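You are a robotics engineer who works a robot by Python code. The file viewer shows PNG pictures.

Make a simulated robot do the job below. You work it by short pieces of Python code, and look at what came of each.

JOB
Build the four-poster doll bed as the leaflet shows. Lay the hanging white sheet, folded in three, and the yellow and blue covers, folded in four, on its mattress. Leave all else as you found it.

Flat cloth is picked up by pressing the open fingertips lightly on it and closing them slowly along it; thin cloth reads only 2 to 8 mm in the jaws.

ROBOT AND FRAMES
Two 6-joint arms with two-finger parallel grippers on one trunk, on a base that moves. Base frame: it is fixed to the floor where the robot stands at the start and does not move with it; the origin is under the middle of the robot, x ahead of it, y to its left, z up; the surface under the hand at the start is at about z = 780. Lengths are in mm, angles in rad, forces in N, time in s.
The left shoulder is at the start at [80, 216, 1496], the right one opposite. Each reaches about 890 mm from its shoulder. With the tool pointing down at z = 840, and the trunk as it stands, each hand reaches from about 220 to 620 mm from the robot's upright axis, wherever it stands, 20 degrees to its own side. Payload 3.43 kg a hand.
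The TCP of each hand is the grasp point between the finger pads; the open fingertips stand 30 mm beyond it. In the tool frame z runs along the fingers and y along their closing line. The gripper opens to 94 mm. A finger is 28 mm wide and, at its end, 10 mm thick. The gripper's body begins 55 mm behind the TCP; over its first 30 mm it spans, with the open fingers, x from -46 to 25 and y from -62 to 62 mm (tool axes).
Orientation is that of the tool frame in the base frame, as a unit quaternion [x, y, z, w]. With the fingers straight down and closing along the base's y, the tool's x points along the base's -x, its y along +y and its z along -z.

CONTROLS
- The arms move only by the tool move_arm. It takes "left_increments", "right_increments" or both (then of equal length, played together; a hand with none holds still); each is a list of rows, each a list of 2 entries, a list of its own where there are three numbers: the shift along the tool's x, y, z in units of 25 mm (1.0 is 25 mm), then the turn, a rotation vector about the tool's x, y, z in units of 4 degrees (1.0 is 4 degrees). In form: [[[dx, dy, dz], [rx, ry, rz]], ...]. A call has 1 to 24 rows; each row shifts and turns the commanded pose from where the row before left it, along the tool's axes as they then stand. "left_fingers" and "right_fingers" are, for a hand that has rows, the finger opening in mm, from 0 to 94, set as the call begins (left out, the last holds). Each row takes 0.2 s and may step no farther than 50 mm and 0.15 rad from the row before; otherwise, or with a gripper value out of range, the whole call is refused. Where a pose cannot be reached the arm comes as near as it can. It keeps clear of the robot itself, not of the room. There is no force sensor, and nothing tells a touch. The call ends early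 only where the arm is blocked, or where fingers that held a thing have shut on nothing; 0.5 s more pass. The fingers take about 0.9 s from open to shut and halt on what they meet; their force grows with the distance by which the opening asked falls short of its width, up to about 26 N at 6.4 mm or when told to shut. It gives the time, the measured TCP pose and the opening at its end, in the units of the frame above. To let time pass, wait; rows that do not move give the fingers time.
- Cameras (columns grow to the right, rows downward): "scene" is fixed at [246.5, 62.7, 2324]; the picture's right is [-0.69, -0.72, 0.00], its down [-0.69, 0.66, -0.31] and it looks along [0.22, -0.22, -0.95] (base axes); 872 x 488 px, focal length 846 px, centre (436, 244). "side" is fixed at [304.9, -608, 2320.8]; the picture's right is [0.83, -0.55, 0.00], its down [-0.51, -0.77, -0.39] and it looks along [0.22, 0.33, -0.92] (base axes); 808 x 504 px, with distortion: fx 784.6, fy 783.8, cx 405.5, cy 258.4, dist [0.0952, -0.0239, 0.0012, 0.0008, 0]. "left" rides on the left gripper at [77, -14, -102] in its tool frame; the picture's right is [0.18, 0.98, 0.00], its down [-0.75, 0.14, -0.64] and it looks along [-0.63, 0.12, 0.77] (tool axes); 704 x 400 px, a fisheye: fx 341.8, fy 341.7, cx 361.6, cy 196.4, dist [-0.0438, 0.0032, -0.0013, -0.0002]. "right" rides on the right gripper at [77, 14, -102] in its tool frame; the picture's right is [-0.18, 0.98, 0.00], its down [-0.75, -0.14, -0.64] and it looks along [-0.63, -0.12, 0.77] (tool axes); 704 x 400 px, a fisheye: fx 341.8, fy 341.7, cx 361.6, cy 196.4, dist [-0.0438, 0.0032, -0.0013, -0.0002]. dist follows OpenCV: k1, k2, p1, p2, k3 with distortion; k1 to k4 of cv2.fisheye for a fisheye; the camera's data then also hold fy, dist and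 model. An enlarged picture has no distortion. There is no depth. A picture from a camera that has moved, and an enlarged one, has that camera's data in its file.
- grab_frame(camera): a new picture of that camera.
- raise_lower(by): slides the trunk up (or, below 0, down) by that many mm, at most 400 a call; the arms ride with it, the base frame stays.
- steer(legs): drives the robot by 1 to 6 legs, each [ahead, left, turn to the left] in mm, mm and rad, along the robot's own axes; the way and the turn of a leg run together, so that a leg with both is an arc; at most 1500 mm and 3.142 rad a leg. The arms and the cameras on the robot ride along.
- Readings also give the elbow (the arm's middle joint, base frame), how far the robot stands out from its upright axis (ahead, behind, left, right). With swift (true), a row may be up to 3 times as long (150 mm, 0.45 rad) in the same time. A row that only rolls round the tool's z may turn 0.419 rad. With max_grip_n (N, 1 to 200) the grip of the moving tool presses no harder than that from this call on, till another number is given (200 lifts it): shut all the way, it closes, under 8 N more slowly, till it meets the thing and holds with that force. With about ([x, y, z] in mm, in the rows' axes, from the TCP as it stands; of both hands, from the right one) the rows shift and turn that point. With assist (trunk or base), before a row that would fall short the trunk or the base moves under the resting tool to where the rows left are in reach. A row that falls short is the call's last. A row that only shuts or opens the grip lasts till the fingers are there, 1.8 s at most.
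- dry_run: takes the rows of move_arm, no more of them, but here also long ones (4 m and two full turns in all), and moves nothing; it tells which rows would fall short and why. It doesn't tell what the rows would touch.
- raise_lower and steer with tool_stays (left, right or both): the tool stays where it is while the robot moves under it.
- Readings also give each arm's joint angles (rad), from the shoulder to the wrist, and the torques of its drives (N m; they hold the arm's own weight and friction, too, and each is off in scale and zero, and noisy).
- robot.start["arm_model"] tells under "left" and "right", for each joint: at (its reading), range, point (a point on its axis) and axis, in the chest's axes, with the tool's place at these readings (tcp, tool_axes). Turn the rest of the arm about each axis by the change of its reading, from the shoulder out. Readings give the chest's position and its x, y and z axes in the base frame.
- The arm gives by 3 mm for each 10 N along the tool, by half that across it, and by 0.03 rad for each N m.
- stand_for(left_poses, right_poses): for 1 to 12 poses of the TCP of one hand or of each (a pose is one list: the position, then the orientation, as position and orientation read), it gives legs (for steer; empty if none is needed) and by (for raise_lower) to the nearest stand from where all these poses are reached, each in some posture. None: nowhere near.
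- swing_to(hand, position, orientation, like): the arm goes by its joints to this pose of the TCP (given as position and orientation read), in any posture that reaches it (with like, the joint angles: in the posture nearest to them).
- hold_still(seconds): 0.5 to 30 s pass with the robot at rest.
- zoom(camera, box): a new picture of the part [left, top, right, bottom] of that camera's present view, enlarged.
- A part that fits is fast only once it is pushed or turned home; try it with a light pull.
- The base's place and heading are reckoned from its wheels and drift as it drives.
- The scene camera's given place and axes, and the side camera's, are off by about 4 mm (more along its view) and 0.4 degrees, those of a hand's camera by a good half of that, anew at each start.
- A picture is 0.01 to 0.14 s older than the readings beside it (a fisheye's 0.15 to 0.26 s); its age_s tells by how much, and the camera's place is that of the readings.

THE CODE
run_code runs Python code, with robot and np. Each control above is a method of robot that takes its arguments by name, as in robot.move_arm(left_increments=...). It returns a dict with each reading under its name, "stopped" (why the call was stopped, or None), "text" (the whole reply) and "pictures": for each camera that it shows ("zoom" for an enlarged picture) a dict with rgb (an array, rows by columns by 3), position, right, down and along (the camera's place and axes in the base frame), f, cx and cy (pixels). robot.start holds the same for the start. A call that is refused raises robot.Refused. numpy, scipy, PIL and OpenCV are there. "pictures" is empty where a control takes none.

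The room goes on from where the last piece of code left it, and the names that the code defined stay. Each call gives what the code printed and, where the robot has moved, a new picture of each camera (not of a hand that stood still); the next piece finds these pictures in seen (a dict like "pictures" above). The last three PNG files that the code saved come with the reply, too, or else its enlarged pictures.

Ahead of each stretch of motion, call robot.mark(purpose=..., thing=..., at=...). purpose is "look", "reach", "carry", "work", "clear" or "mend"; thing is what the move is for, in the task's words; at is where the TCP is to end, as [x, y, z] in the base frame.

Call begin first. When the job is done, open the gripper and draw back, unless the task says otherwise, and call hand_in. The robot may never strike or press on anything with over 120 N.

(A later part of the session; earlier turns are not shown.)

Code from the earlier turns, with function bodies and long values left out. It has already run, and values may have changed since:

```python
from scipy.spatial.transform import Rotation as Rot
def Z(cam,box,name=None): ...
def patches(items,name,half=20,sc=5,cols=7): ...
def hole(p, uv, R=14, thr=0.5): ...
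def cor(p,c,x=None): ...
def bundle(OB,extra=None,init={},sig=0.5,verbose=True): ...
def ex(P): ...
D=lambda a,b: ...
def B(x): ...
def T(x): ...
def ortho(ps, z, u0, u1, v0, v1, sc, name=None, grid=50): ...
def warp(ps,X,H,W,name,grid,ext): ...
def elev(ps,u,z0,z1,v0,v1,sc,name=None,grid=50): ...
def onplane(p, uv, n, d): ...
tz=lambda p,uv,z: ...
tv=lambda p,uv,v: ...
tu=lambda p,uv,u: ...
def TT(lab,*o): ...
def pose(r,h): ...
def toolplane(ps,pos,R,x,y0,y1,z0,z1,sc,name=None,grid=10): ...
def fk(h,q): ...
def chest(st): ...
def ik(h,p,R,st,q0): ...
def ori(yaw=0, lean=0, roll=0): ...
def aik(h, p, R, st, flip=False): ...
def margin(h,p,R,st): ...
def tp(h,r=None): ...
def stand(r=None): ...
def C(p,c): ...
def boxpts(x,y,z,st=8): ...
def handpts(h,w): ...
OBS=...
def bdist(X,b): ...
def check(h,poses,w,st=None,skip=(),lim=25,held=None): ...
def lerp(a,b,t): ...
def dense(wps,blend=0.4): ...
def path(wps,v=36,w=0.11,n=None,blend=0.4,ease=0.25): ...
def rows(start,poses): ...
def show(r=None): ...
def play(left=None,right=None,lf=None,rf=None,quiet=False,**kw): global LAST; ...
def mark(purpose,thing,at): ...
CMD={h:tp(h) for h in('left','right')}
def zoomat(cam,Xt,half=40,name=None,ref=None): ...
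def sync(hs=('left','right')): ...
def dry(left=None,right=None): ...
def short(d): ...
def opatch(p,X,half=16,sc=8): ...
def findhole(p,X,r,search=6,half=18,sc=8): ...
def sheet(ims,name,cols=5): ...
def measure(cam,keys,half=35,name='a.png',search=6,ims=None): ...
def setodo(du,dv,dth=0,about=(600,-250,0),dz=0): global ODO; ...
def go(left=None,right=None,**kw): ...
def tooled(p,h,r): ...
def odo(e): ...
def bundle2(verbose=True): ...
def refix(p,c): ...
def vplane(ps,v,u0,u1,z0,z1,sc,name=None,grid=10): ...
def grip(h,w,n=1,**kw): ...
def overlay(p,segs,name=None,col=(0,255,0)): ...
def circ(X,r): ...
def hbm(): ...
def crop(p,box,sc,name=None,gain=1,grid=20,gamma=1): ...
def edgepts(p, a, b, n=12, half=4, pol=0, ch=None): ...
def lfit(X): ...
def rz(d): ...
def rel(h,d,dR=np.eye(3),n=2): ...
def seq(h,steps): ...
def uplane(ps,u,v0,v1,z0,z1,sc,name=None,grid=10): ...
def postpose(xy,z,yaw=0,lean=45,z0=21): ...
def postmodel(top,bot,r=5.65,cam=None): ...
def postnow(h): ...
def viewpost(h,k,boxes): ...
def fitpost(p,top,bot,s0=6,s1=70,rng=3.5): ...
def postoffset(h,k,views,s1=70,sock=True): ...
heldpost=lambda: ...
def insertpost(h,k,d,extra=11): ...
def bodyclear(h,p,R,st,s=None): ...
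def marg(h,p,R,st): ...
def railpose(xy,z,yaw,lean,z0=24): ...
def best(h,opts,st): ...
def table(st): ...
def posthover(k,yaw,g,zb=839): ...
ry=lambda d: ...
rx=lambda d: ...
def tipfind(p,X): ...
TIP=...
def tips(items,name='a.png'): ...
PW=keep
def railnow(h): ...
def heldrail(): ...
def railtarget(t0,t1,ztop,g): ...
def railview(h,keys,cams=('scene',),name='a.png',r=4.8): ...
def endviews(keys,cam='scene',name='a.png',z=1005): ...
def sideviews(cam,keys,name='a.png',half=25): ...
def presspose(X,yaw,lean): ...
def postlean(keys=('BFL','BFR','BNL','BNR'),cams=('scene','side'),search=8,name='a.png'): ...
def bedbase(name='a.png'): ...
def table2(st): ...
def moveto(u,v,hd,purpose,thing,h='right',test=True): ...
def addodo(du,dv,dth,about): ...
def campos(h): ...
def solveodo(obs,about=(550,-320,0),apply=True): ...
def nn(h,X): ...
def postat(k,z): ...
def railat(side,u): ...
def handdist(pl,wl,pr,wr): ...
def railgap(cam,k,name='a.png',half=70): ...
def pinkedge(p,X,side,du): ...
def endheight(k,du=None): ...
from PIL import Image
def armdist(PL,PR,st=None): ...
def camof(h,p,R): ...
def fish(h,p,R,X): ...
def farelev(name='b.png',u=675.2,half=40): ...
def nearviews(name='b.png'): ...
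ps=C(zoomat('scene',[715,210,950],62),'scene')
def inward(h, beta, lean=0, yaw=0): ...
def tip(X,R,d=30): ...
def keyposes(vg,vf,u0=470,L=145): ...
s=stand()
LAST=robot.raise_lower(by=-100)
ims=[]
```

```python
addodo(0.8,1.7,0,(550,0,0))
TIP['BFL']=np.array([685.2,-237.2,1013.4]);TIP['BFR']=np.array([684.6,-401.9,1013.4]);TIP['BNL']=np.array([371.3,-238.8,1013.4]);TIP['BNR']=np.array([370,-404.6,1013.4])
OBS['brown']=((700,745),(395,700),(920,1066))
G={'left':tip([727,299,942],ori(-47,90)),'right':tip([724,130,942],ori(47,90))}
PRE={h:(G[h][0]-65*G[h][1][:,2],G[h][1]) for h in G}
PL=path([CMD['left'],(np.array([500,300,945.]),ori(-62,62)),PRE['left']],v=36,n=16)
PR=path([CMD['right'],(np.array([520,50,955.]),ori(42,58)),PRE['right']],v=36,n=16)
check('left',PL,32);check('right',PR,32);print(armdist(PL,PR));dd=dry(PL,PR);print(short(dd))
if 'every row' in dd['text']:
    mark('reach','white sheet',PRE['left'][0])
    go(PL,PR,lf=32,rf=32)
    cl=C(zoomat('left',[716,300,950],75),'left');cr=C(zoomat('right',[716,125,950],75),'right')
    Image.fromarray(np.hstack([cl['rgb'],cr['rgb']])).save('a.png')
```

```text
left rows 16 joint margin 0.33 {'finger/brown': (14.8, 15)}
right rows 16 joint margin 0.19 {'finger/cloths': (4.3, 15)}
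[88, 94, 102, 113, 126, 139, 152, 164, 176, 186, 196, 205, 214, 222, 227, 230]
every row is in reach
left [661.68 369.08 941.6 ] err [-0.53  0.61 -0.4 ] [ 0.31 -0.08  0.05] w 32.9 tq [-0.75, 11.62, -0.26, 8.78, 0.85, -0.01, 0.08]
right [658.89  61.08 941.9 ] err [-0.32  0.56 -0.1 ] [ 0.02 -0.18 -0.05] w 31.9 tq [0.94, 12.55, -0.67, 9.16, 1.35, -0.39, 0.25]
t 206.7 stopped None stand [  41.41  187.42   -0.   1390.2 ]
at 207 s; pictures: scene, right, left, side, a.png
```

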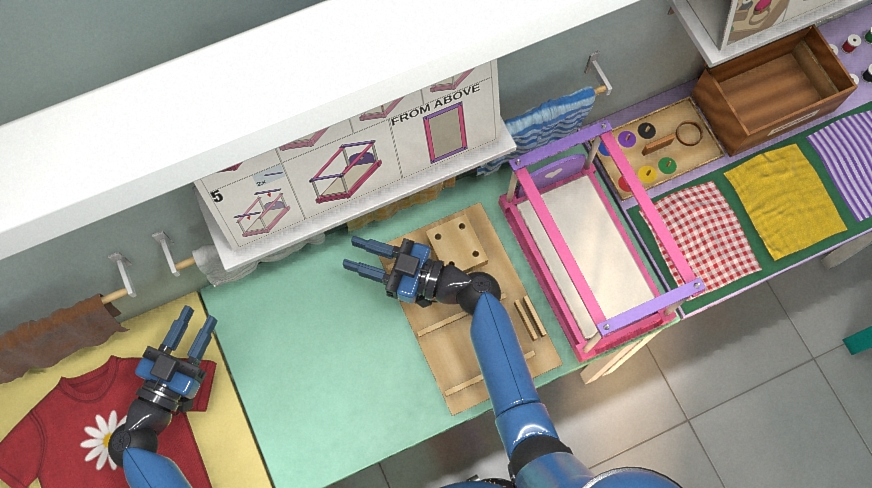

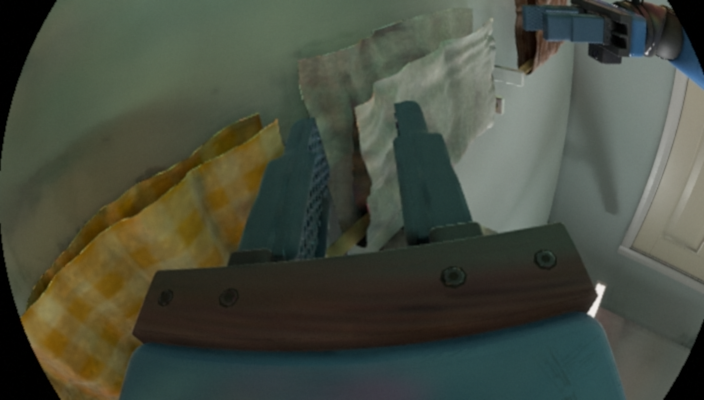

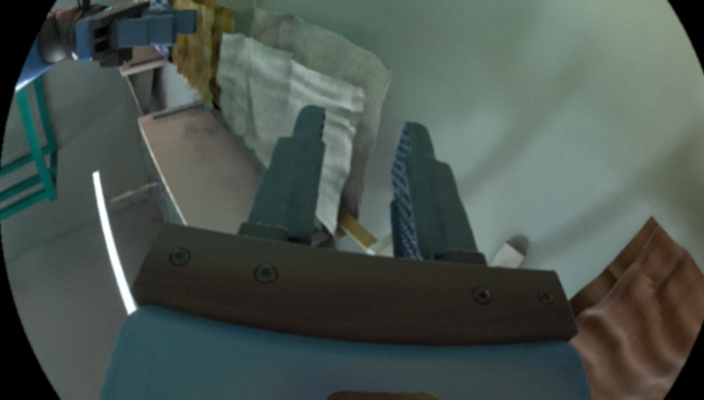

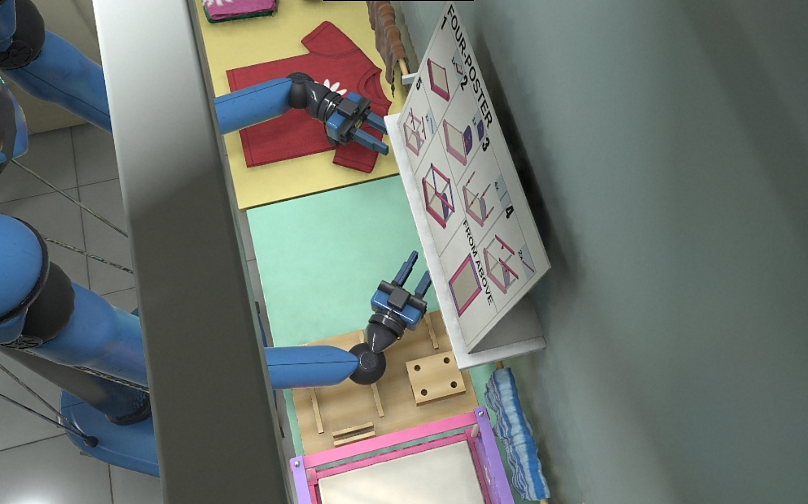

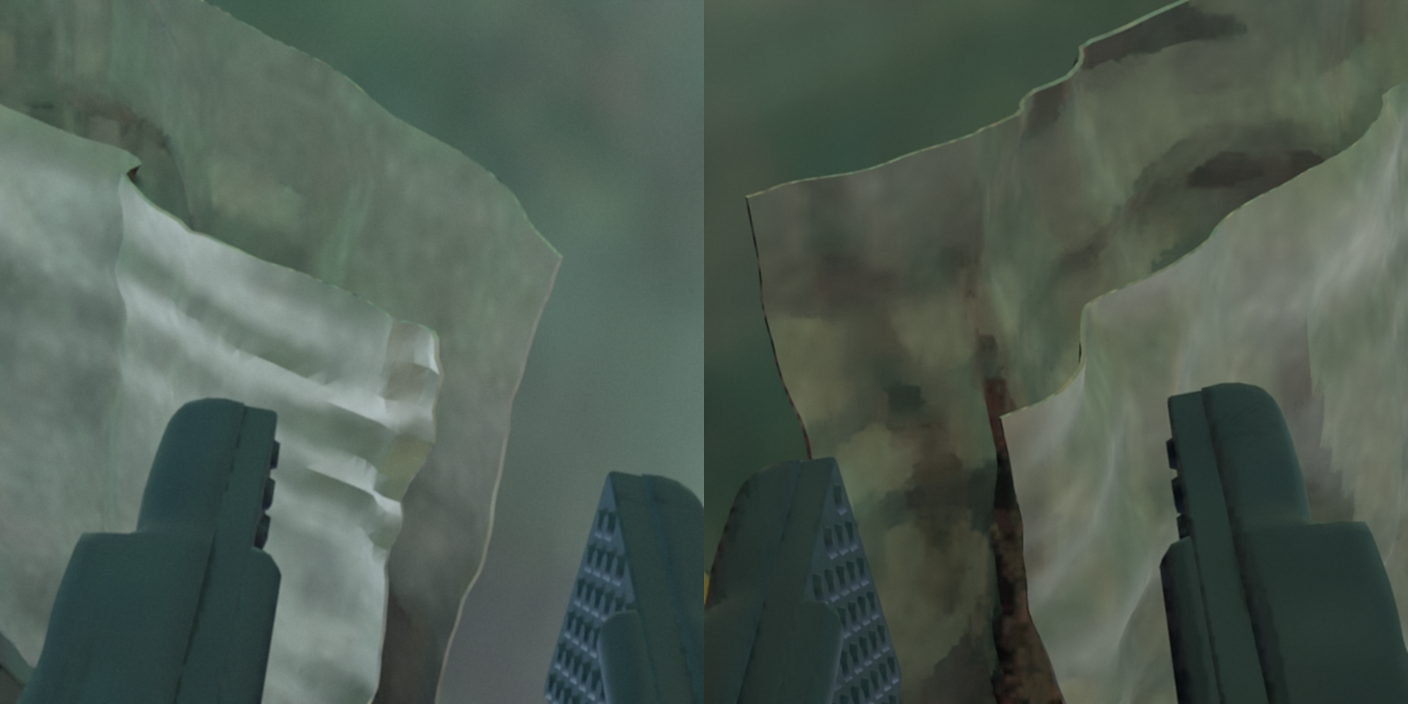

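```python
cl2=C(zoomat('left',[722,112,930],32),'left');cr2=C(zoomat('right',[722,312,930],32),'right')
Image.fromarray(np.hstack([cl2['rgb'],cr2['rgb']])).save('a.png')
TT('FL',(cl,(435,333)),(ps,(218,346)));TT('FRbulge',(cr,(381,306)),(ps,(640,177)));
```

```text
FL [715.95 312.83 936.16] [5.5 3.4 1.9 0.5]
FRbulge [709.08 121.86 937.38] [-25.2  12.3  -3.5   7.4]
at 207 s; pictures: a.png
```

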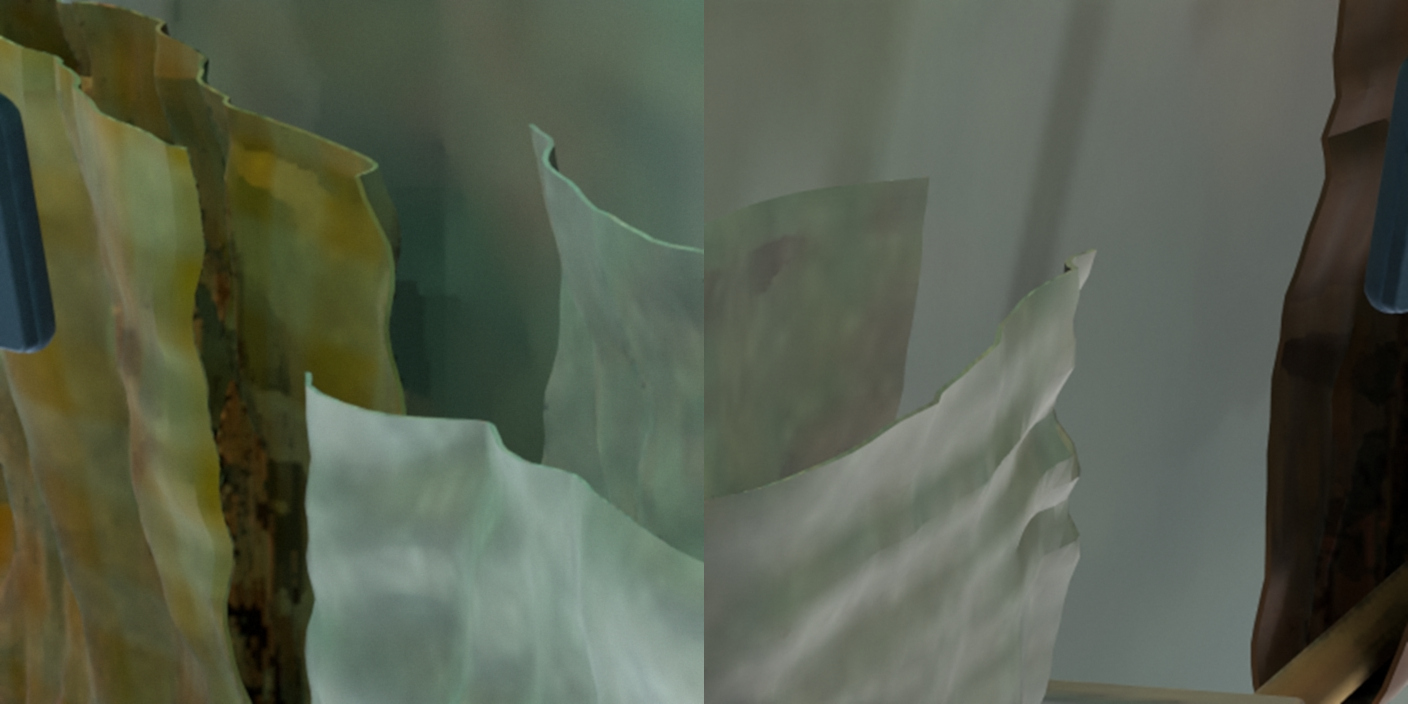

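```python
FL=TT('FL',(cl,(437,335)),(cr2,(391,252)))
FR=TT('FR',(cr,(297,416)),(cl2,(308,375)))
TT('BL',(cl,(561,257)),(cr2,(224,179)))
TT('BR',(cr,(43,197)),(cl2,(531,125)));
```

```text
FL [716.04 312.02 936.48] [-0.6  1.1 -0.5 -1.3]
FR [712.53 111.64 947.04] [ 0.7  1.1  0.5 -1.2]
BL [737.75 312.16 928.01] [ 0.1 -0.3  0.1  0.3]
BR [746.78 105.72 919.17] [-0.2 -0.5 -0.1  0.6]
at 207 s; pictures: none, as the robot has not moved
```

```python
def err(h): return tp(h)[0]-CMD[h][0]
G={'left':tip([716.5,290.5,946],ori(-52,90)),'right':tip([715,132,956],ori(50,90))}
PP={}
for h,s in(('left',1),('right',-1)):
    e=err(h);g=(G[h][0]-e,G[h][1])
    PP[h]=path([CMD[h],(g[0]+[-1,s*24,0],g[1]),g],v=12,n=8,blend=0.3)
check('left',PP['left'],30);check('right',PP['right'],30)
mark('reach','white sheet',G['left'][0])
go(PP['left'],PP['right'])
def both(name='a.png',box=(262,40,462,240)):
    a=Z('left',box);b=Z('right',box);Image.fromarray(np.hstack([a['rgb'],b['rgb']])).save(name);return C(a,'left'),C(b,'right')
both();
```

```text
left rows 8 joint margin 0.39 {'finger/brown': (8.8, 4), 'finger/cloths': (-12.9, 7), 'body/brown': (-2.0, 5)}
right rows 8 joint margin 0.51 {'finger/cloths': (-20.9, 4), 'body/cloths': (5.6, 7)}
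left [698.75 314.07 945.3 ] err [ 0.19  0.54 -1.1 ] [-0.1  -0.06  0.04] w 32.9 tq [-0.53, 14.83, -0.41, 8.17, 0.94, -0.24, 0.01]
right [696.23 109.21 955.4 ] err [ 0.2   0.76 -0.7 ] [ 0.05 -0.07 -0.12] w 31.9 tq [1.08, 15.03, -0.77, 8.97, 1.41, -0.59, 0.21]
t 208.9 stopped None stand [  42.04  187.43   -0.   1390.2 ]
at 209 s; pictures: scene, right, left, side, a.png
```

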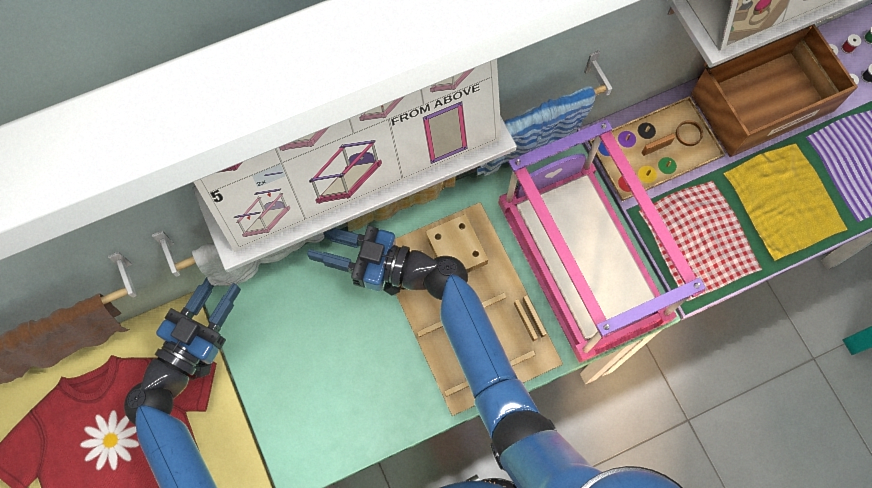

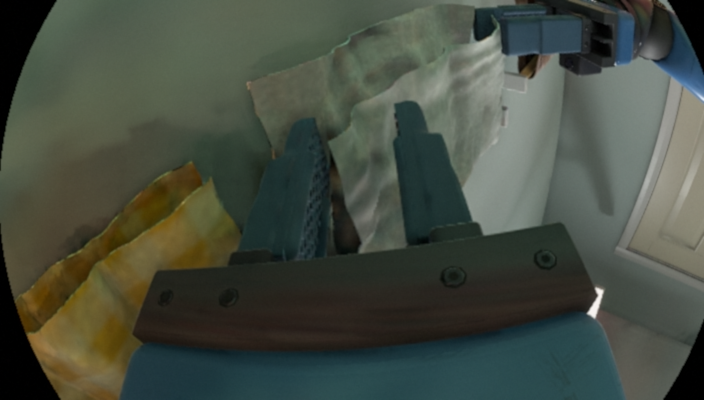

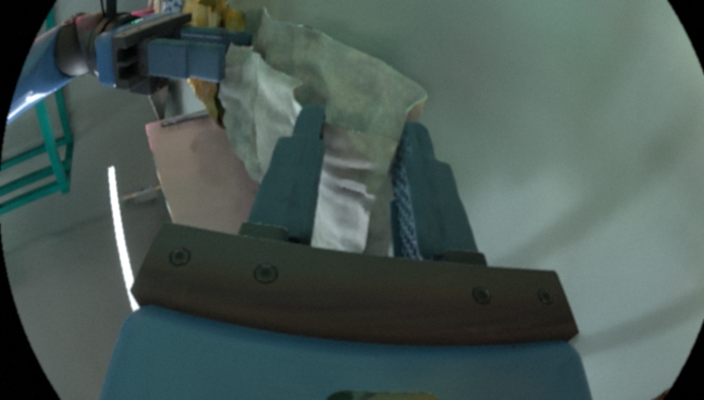

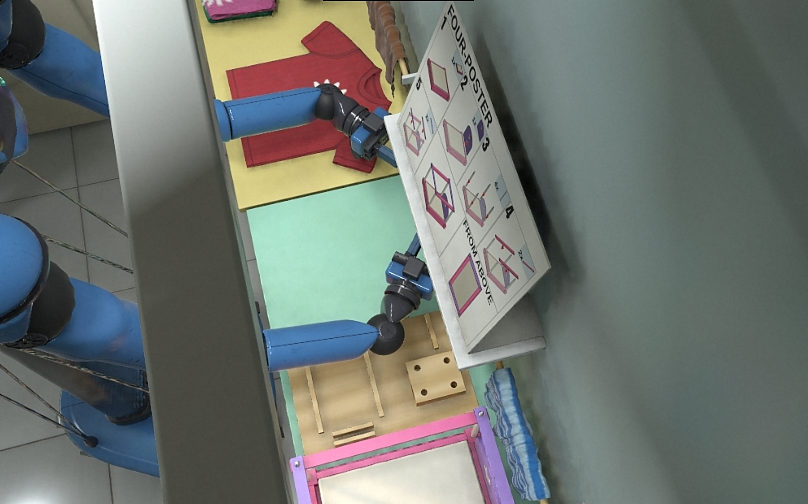

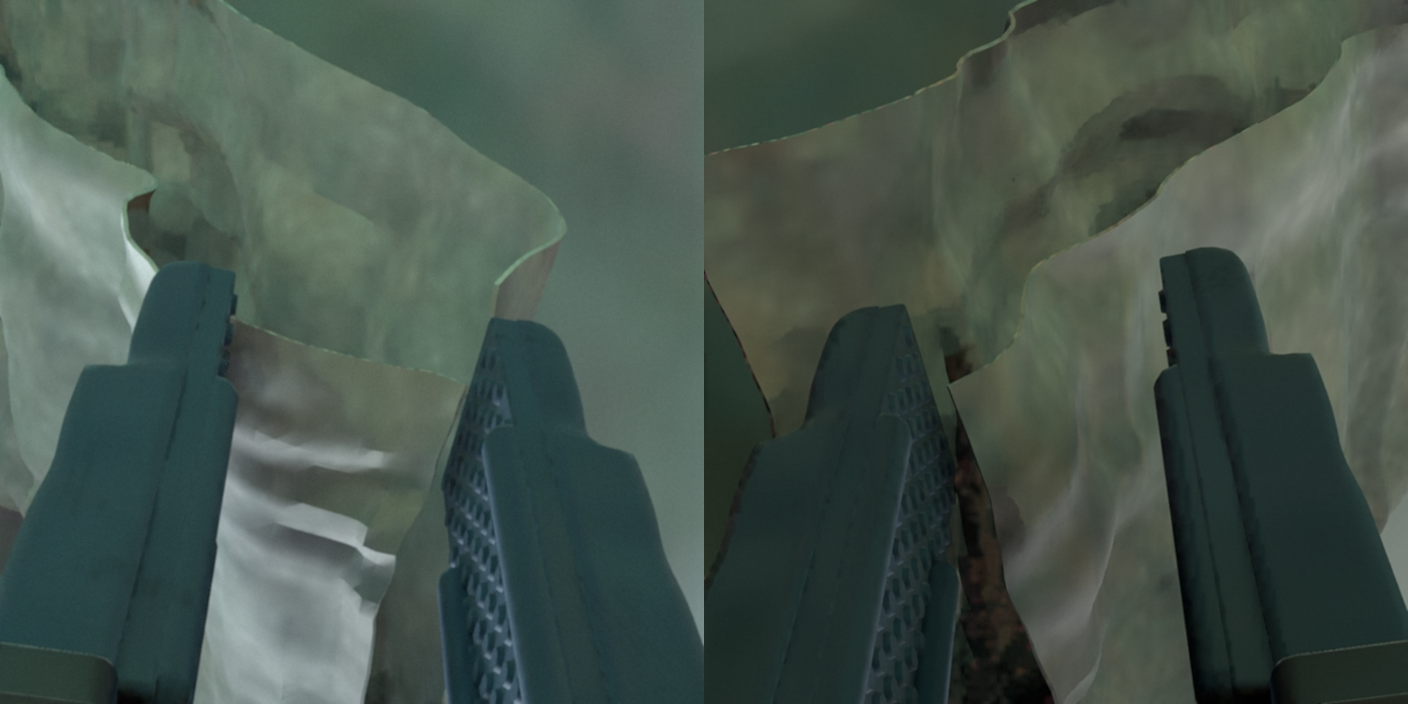

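```python
cl,cr=both('b.png')
cl2=C(zoomat('left',[722,112,940],32),'left');cr2=C(zoomat('right',[722,305,935],32),'right')
Image.fromarray(np.hstack([cl2['rgb'],cr2['rgb']])).save('a.png')
ps=C(zoomat('scene',[715,210,950],62),'scene');Image.fromarray(ps['rgb']).save('c.png')
```

```text
at 209 s; pictures: b.png, a.png, c.png
```

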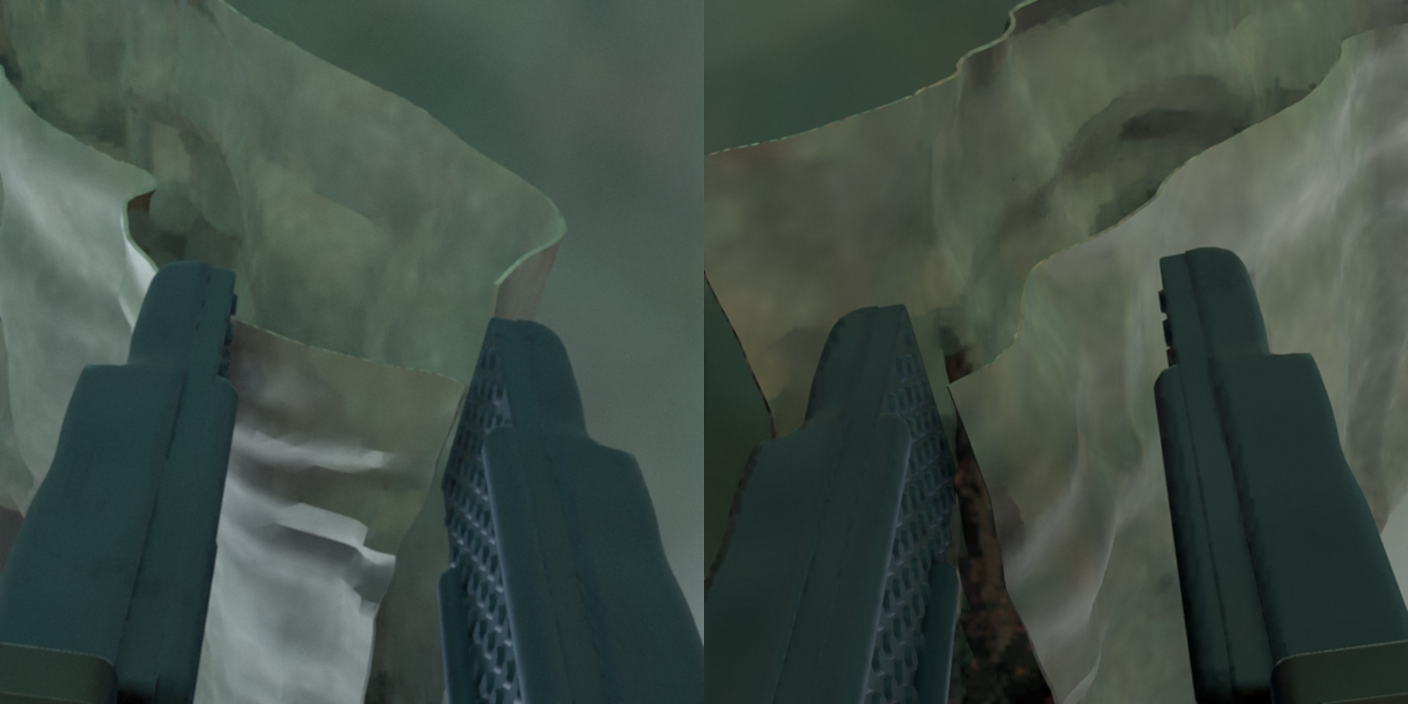

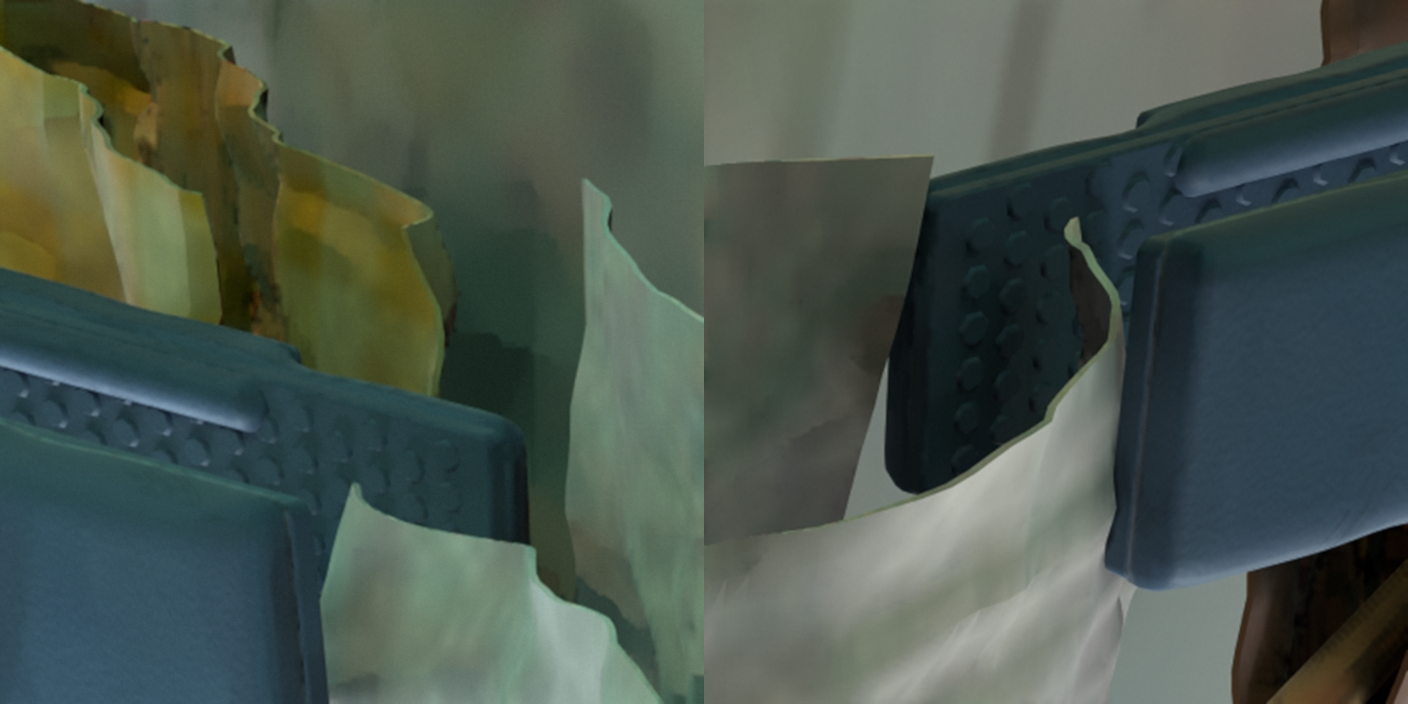

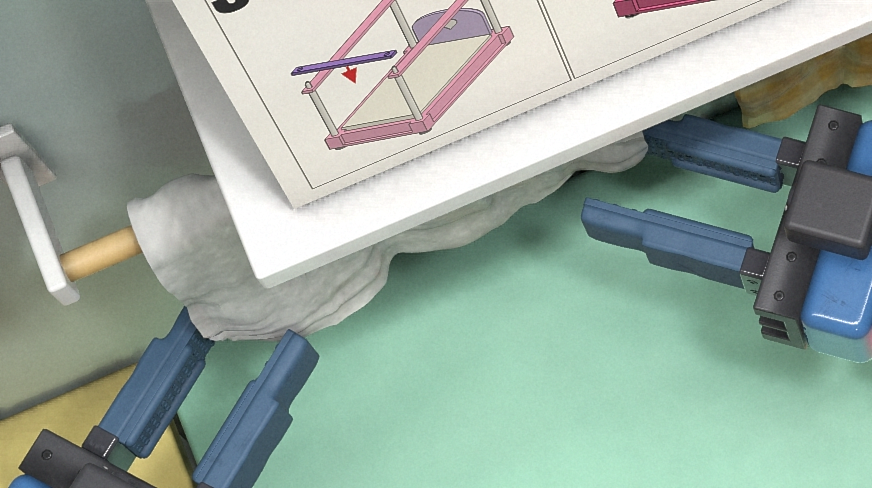

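```python
mark('reach','white sheet',CMD['left'][0])
play(left=[CMD['left']],right=[CMD['right']],lf=0,rf=0)
cl2=C(zoomat('left',[718,122,945],36),'left');cr2=C(zoomat('right',[718,298,940],36),'right')
Image.fromarray(np.hstack([cl2['rgb'],cr2['rgb']])).save('a.png')
ps=C(zoomat('scene',[715,210,950],62),'scene');Image.fromarray(ps['rgb']).save('c.png')
```

```text
left [698.94 314.14 945.1 ] err [ 0.38  0.6  -1.3 ] [-0.1  -0.06  0.04] w 1.7 tq [-0.56, 14.24, -0.3, 8.29, 0.92, -0.14, 0.02]
right [696.45 109.18 955.1 ] err [ 0.42  0.73 -1.  ] [ 0.05 -0.07 -0.12] w 1.7 tq [0.81, 15.63, -0.76, 8.84, 1.45, -0.51, 0.22]
t 209.9 stopped None stand [  42.04  187.43   -0.   1390.2 ]
at 211 s; pictures: scene, right, left, side, a.png, c.png
```

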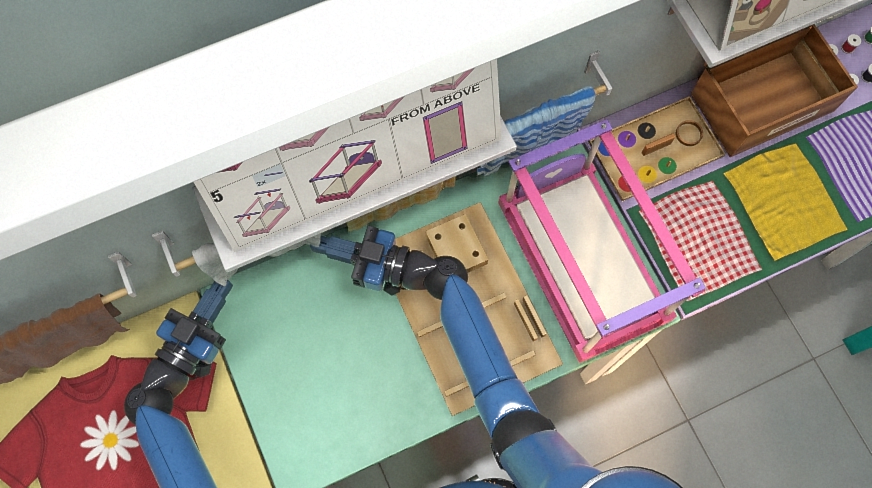

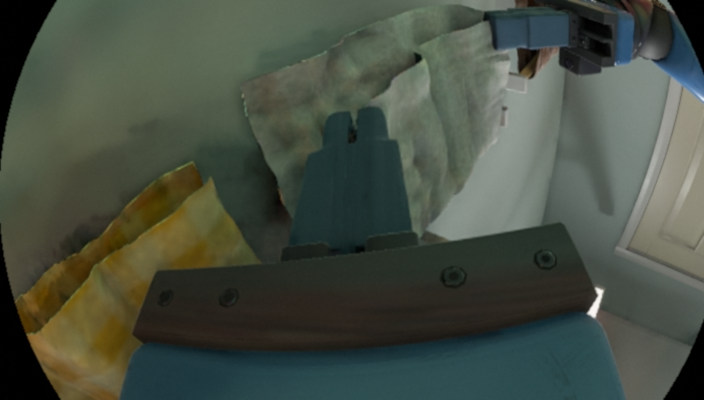

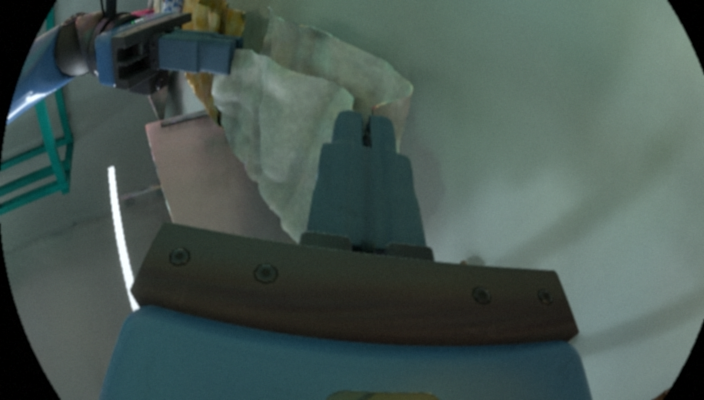

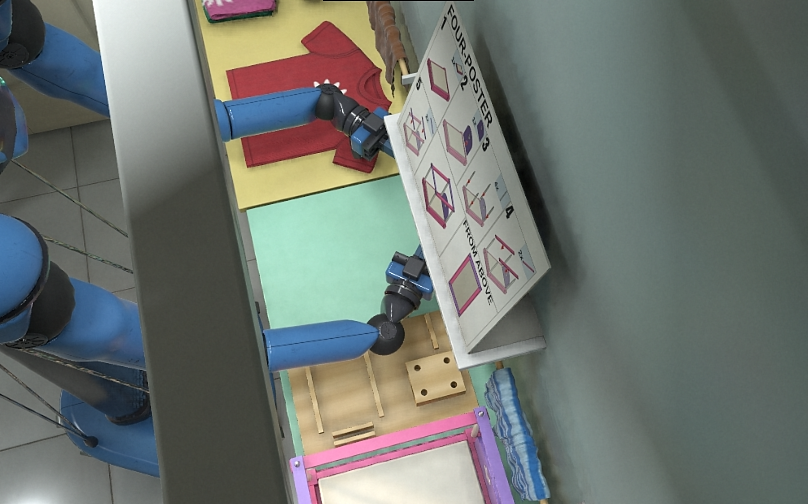

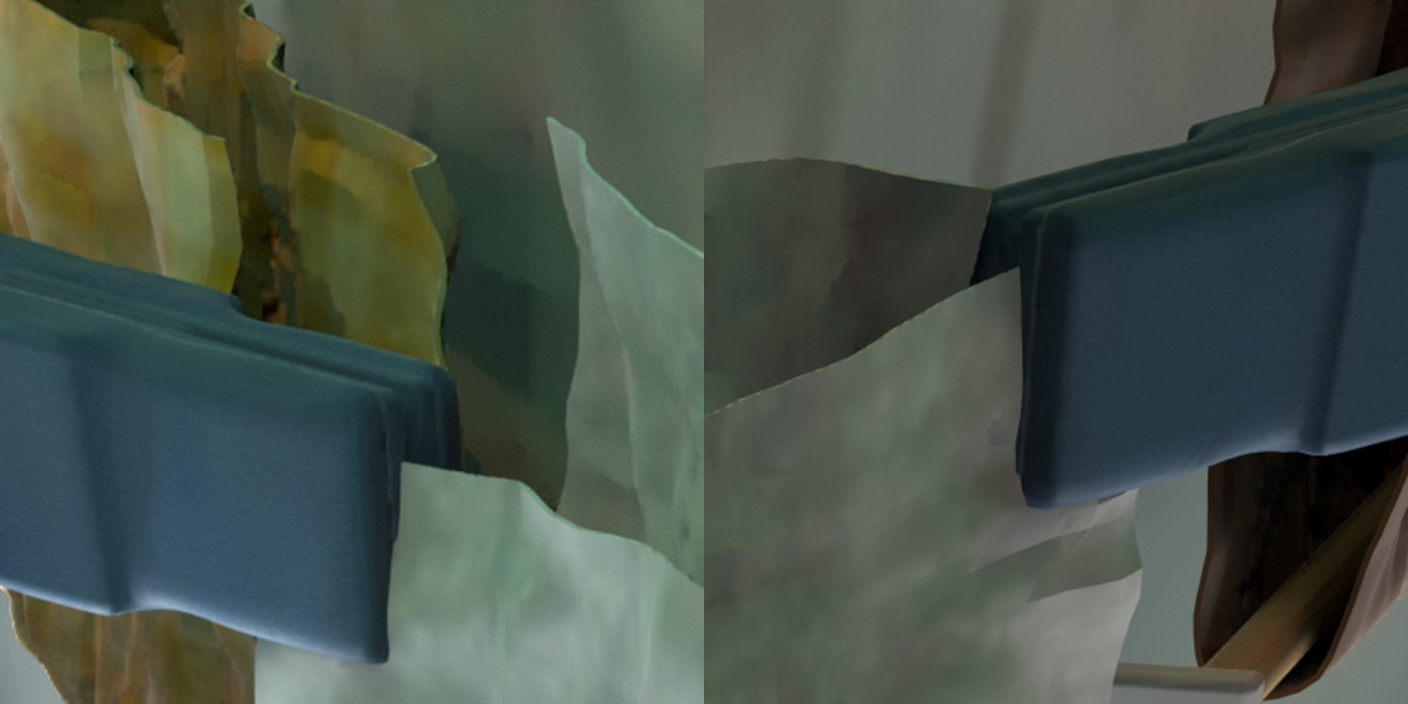

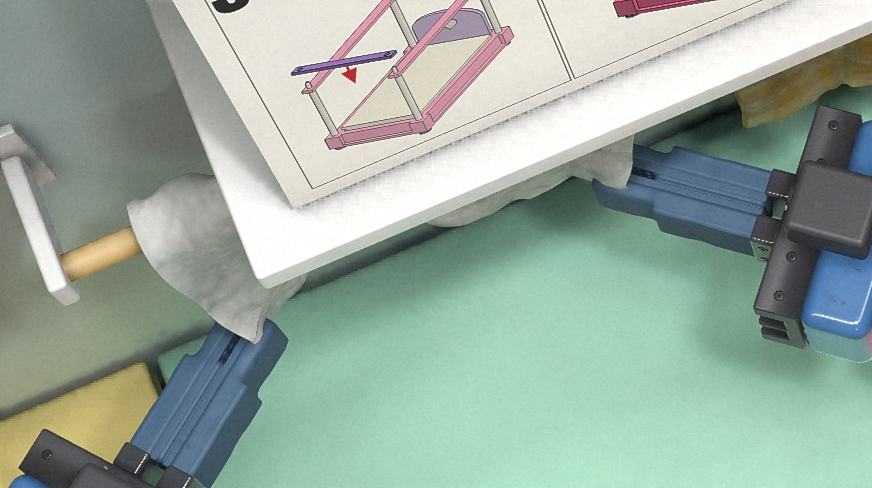

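```python
def totip(P): return P[0]+30*P[1][:,2],P[1]
def pair(WL,WR,v=30,w=0.11,n=None,blend=0.45,ease=0.25):
    # WL, WR: fingertip poses; the start is added; both hands share one timing
    D={h:dense([totip(CMD[h])]+W,blend) for h,W in(('left',WL),('right',WR))}
    assert len(D['left'])==len(D['right'])
    ds=np.max([[max(np.linalg.norm(b[0]-a[0])/v,Rot.from_matrix(a[1].T@b[1]).magnitude()/w)+1e-9 for a,b in zip(d,d[1:])] for d in D.values()],0)
    s=np.r_[0,np.cumsum(ds)];n=n or max(2,int(np.ceil(s[-1]/(1-ease*0.8))))
    t=np.linspace(0,1,400);vel=np.minimum(1,np.minimum(t,1-t)/ease*0.8+0.2);cum=np.cumsum(vel);cum=(cum-cum[0])/(cum[-1]-cum[0])
    out={'left':[],'right':[]}
    for x in np.interp(np.arange(1,n+1)/n,t,cum)*s[-1]:
        i=min(np.searchsorted(s,x,side='right')-1,len(ds)-1)
        for h in out: out[h].append(tip(*lerp(D[h][i],D[h][i+1],min(1,(x-s[i])/ds[i]))))
    return out['left'],out['right']
def slerp(A,B_,t): return lerp((np.zeros(3),A),(np.zeros(3),B_),t)[1]
HOLD=dict(dl=np.array([2.5,0,0.]),dr=np.array([-2.5,0,0.]))
def hold(u,vc,z,half,beta=45,lean=0):
    return (np.array([u,vc+half,z])+HOLD['dl'],inward('left',beta,lean)),(np.array([u,vc-half,z])+HOLD['dr'],inward('right',beta,lean))
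hL,hR=hold(545,200,1068,85,40,30)
a,b=totip(CMD['left']),totip(CMD['right'])
WL=[(np.array([668,294,962.]),slerp(a[1],hL[1],0.25)),(np.array([610,292,1015.]),slerp(a[1],hL[1],0.65)),(np.array([520,287,1068.]),hL[1]),(hL[0]+[-70,0,0],hL[1])]
WR=[(np.array([666,128,968.]),slerp(b[1],hR[1],0.25)),(np.array([607,123,1018.]),slerp(b[1],hR[1],0.65)),(np.array([515,117,1068.]),hR[1]),(hR[0]+[-70,0,0],hR[1])]
PL,PR=pair(WL,WR,v=22)
check('left',PL,2);check('right',PR,2);print(armdist(PL,PR));dd=dry(PL,PR);print(short(dd))
print([round(float(np.linalg.norm(totip(x)[0]-totip(y)[0]))) for x,y in zip(PL,PR)])
```

```text
left rows 16 joint margin 0.14 {'finger/cloths': (-14.8, 0), 'body/brown': (8.3, 0)}
right rows 16 joint margin 0.20 {'finger/cloths': (-14.9, 0), 'body/cloths': (11.0, 0)}
[128, 130, 132, 134, 135, 136, 137, 137, 137, 138, 138, 138, 138, 138, 138, 138]
every row is in reach
[160, 161, 163, 166, 167, 168, 168, 169, 169, 170, 170, 170, 170, 170, 170, 170]
at 211 s; pictures: scene, side
```

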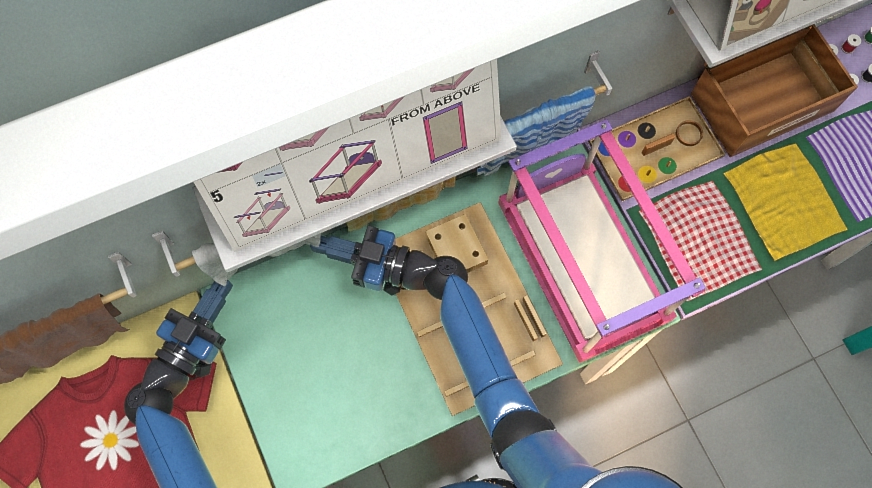

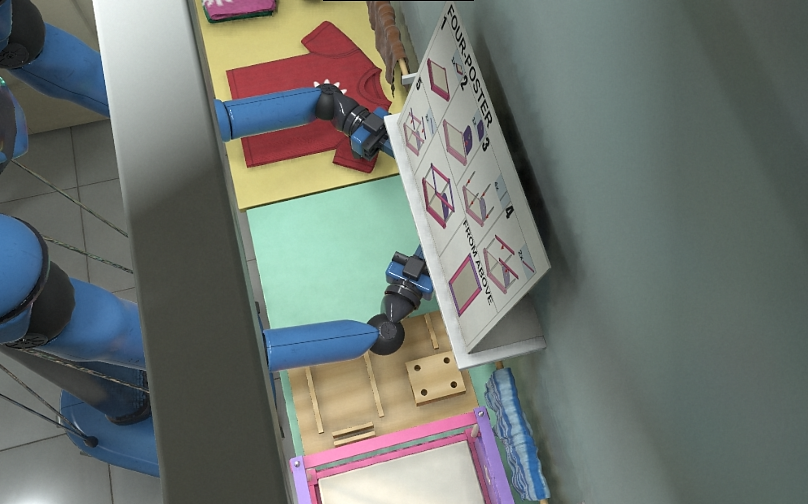

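```python
mark('carry','white sheet',PL[-1][0])
go(PL[:9],PR[:9])
ps=C(zoomat('scene',[640,210,1000],80),'scene');Image.fromarray(ps['rgb']).save('c.png')
```

```text
left [ 570.84  314.53 1042.  ] err [-0.79  0.77 -1.07] [0.07 0.24 0.2 ] w 1.7 tq [-0.72, 9.82, -0.11, 8.18, 0.88, 0.76, -0.01]
right [ 567.2   97.5 1044.4] err [-1.09 -0.89 -0.67] [-0.25  0.06 -0.01] w 1.7 tq [0.17, 10.37, -0.95, 8.48, 1.26, 0.47, 0.26]
t 213.2 stopped None stand [  41.35  187.29   -0.   1390.2 ]
at 214 s; pictures: scene, right, left, side, c.png
```

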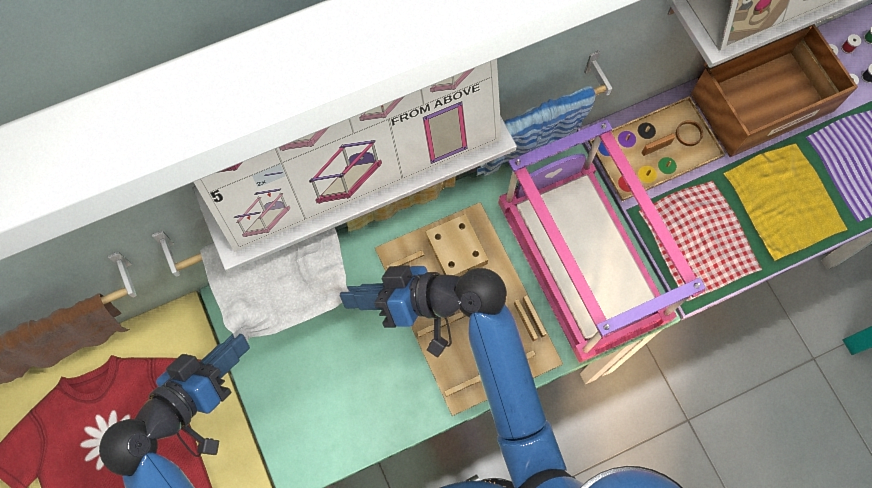

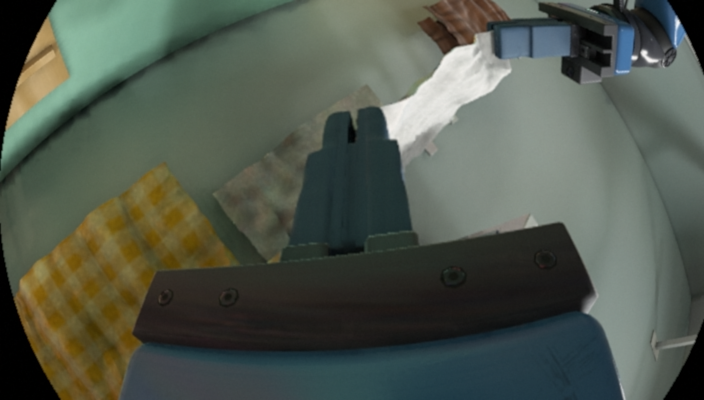

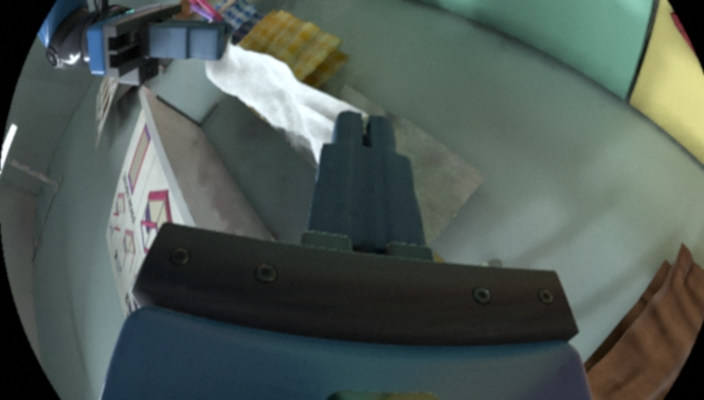

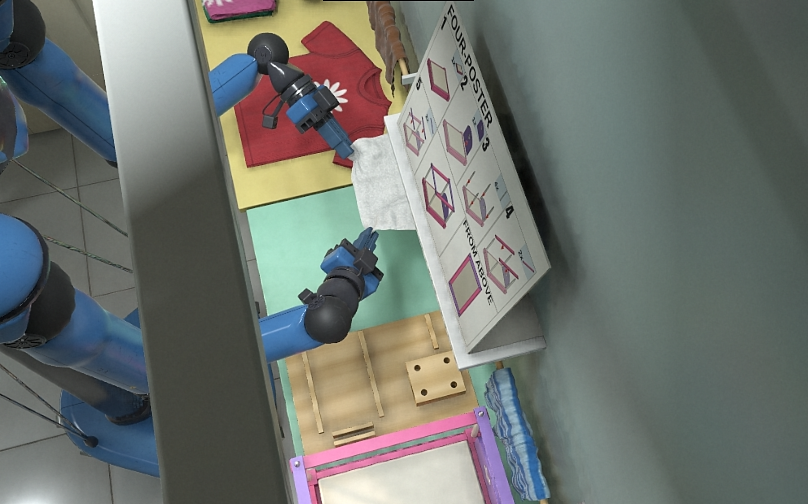

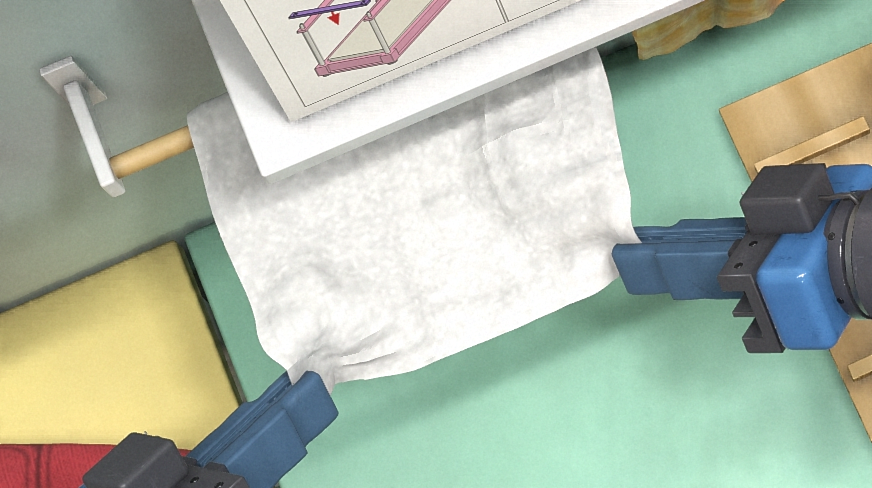

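```python
hL,hR=hold(475,200,1068,87.5,40,30)
PL,PR=pair([(hL[0]+[45,1,0],hL[1]),hL],[(hR[0]+[45,1,0],hR[1]),hR],v=20)
go(PL,PR)
LAST=robot.hold_still(seconds=1.0)
ps=C(zoomat('scene',[480,200,950],80),'scene');Image.fromarray(ps['rgb']).save('c.png')
pd=C(zoomat('side',[480,200,950],70),'side');Image.fromarray(pd['rgb']).save('b.png')
```

```text
left [ 467.79  311.22 1084.  ] err [-0.06  0.74 -0.7 ] [-0.14  0.21  0.04] w 1.7 tq [-0.9, 6.46, -0.31, 7.11, 0.73, 0.71, 0.05]
right [ 462.59   89.3  1084.6 ] err [-0.27 -0.22 -0.1 ] [-0.16  0.05  0.08] w 1.7 tq [0.91, 5.89, -0.78, 7.26, 1.28, 0.63, 0.21]
t 215.7 stopped None stand [  41.85  187.36   -0.   1390.2 ]
at 218 s; pictures: scene, right, left, side, c.png, b.png
```

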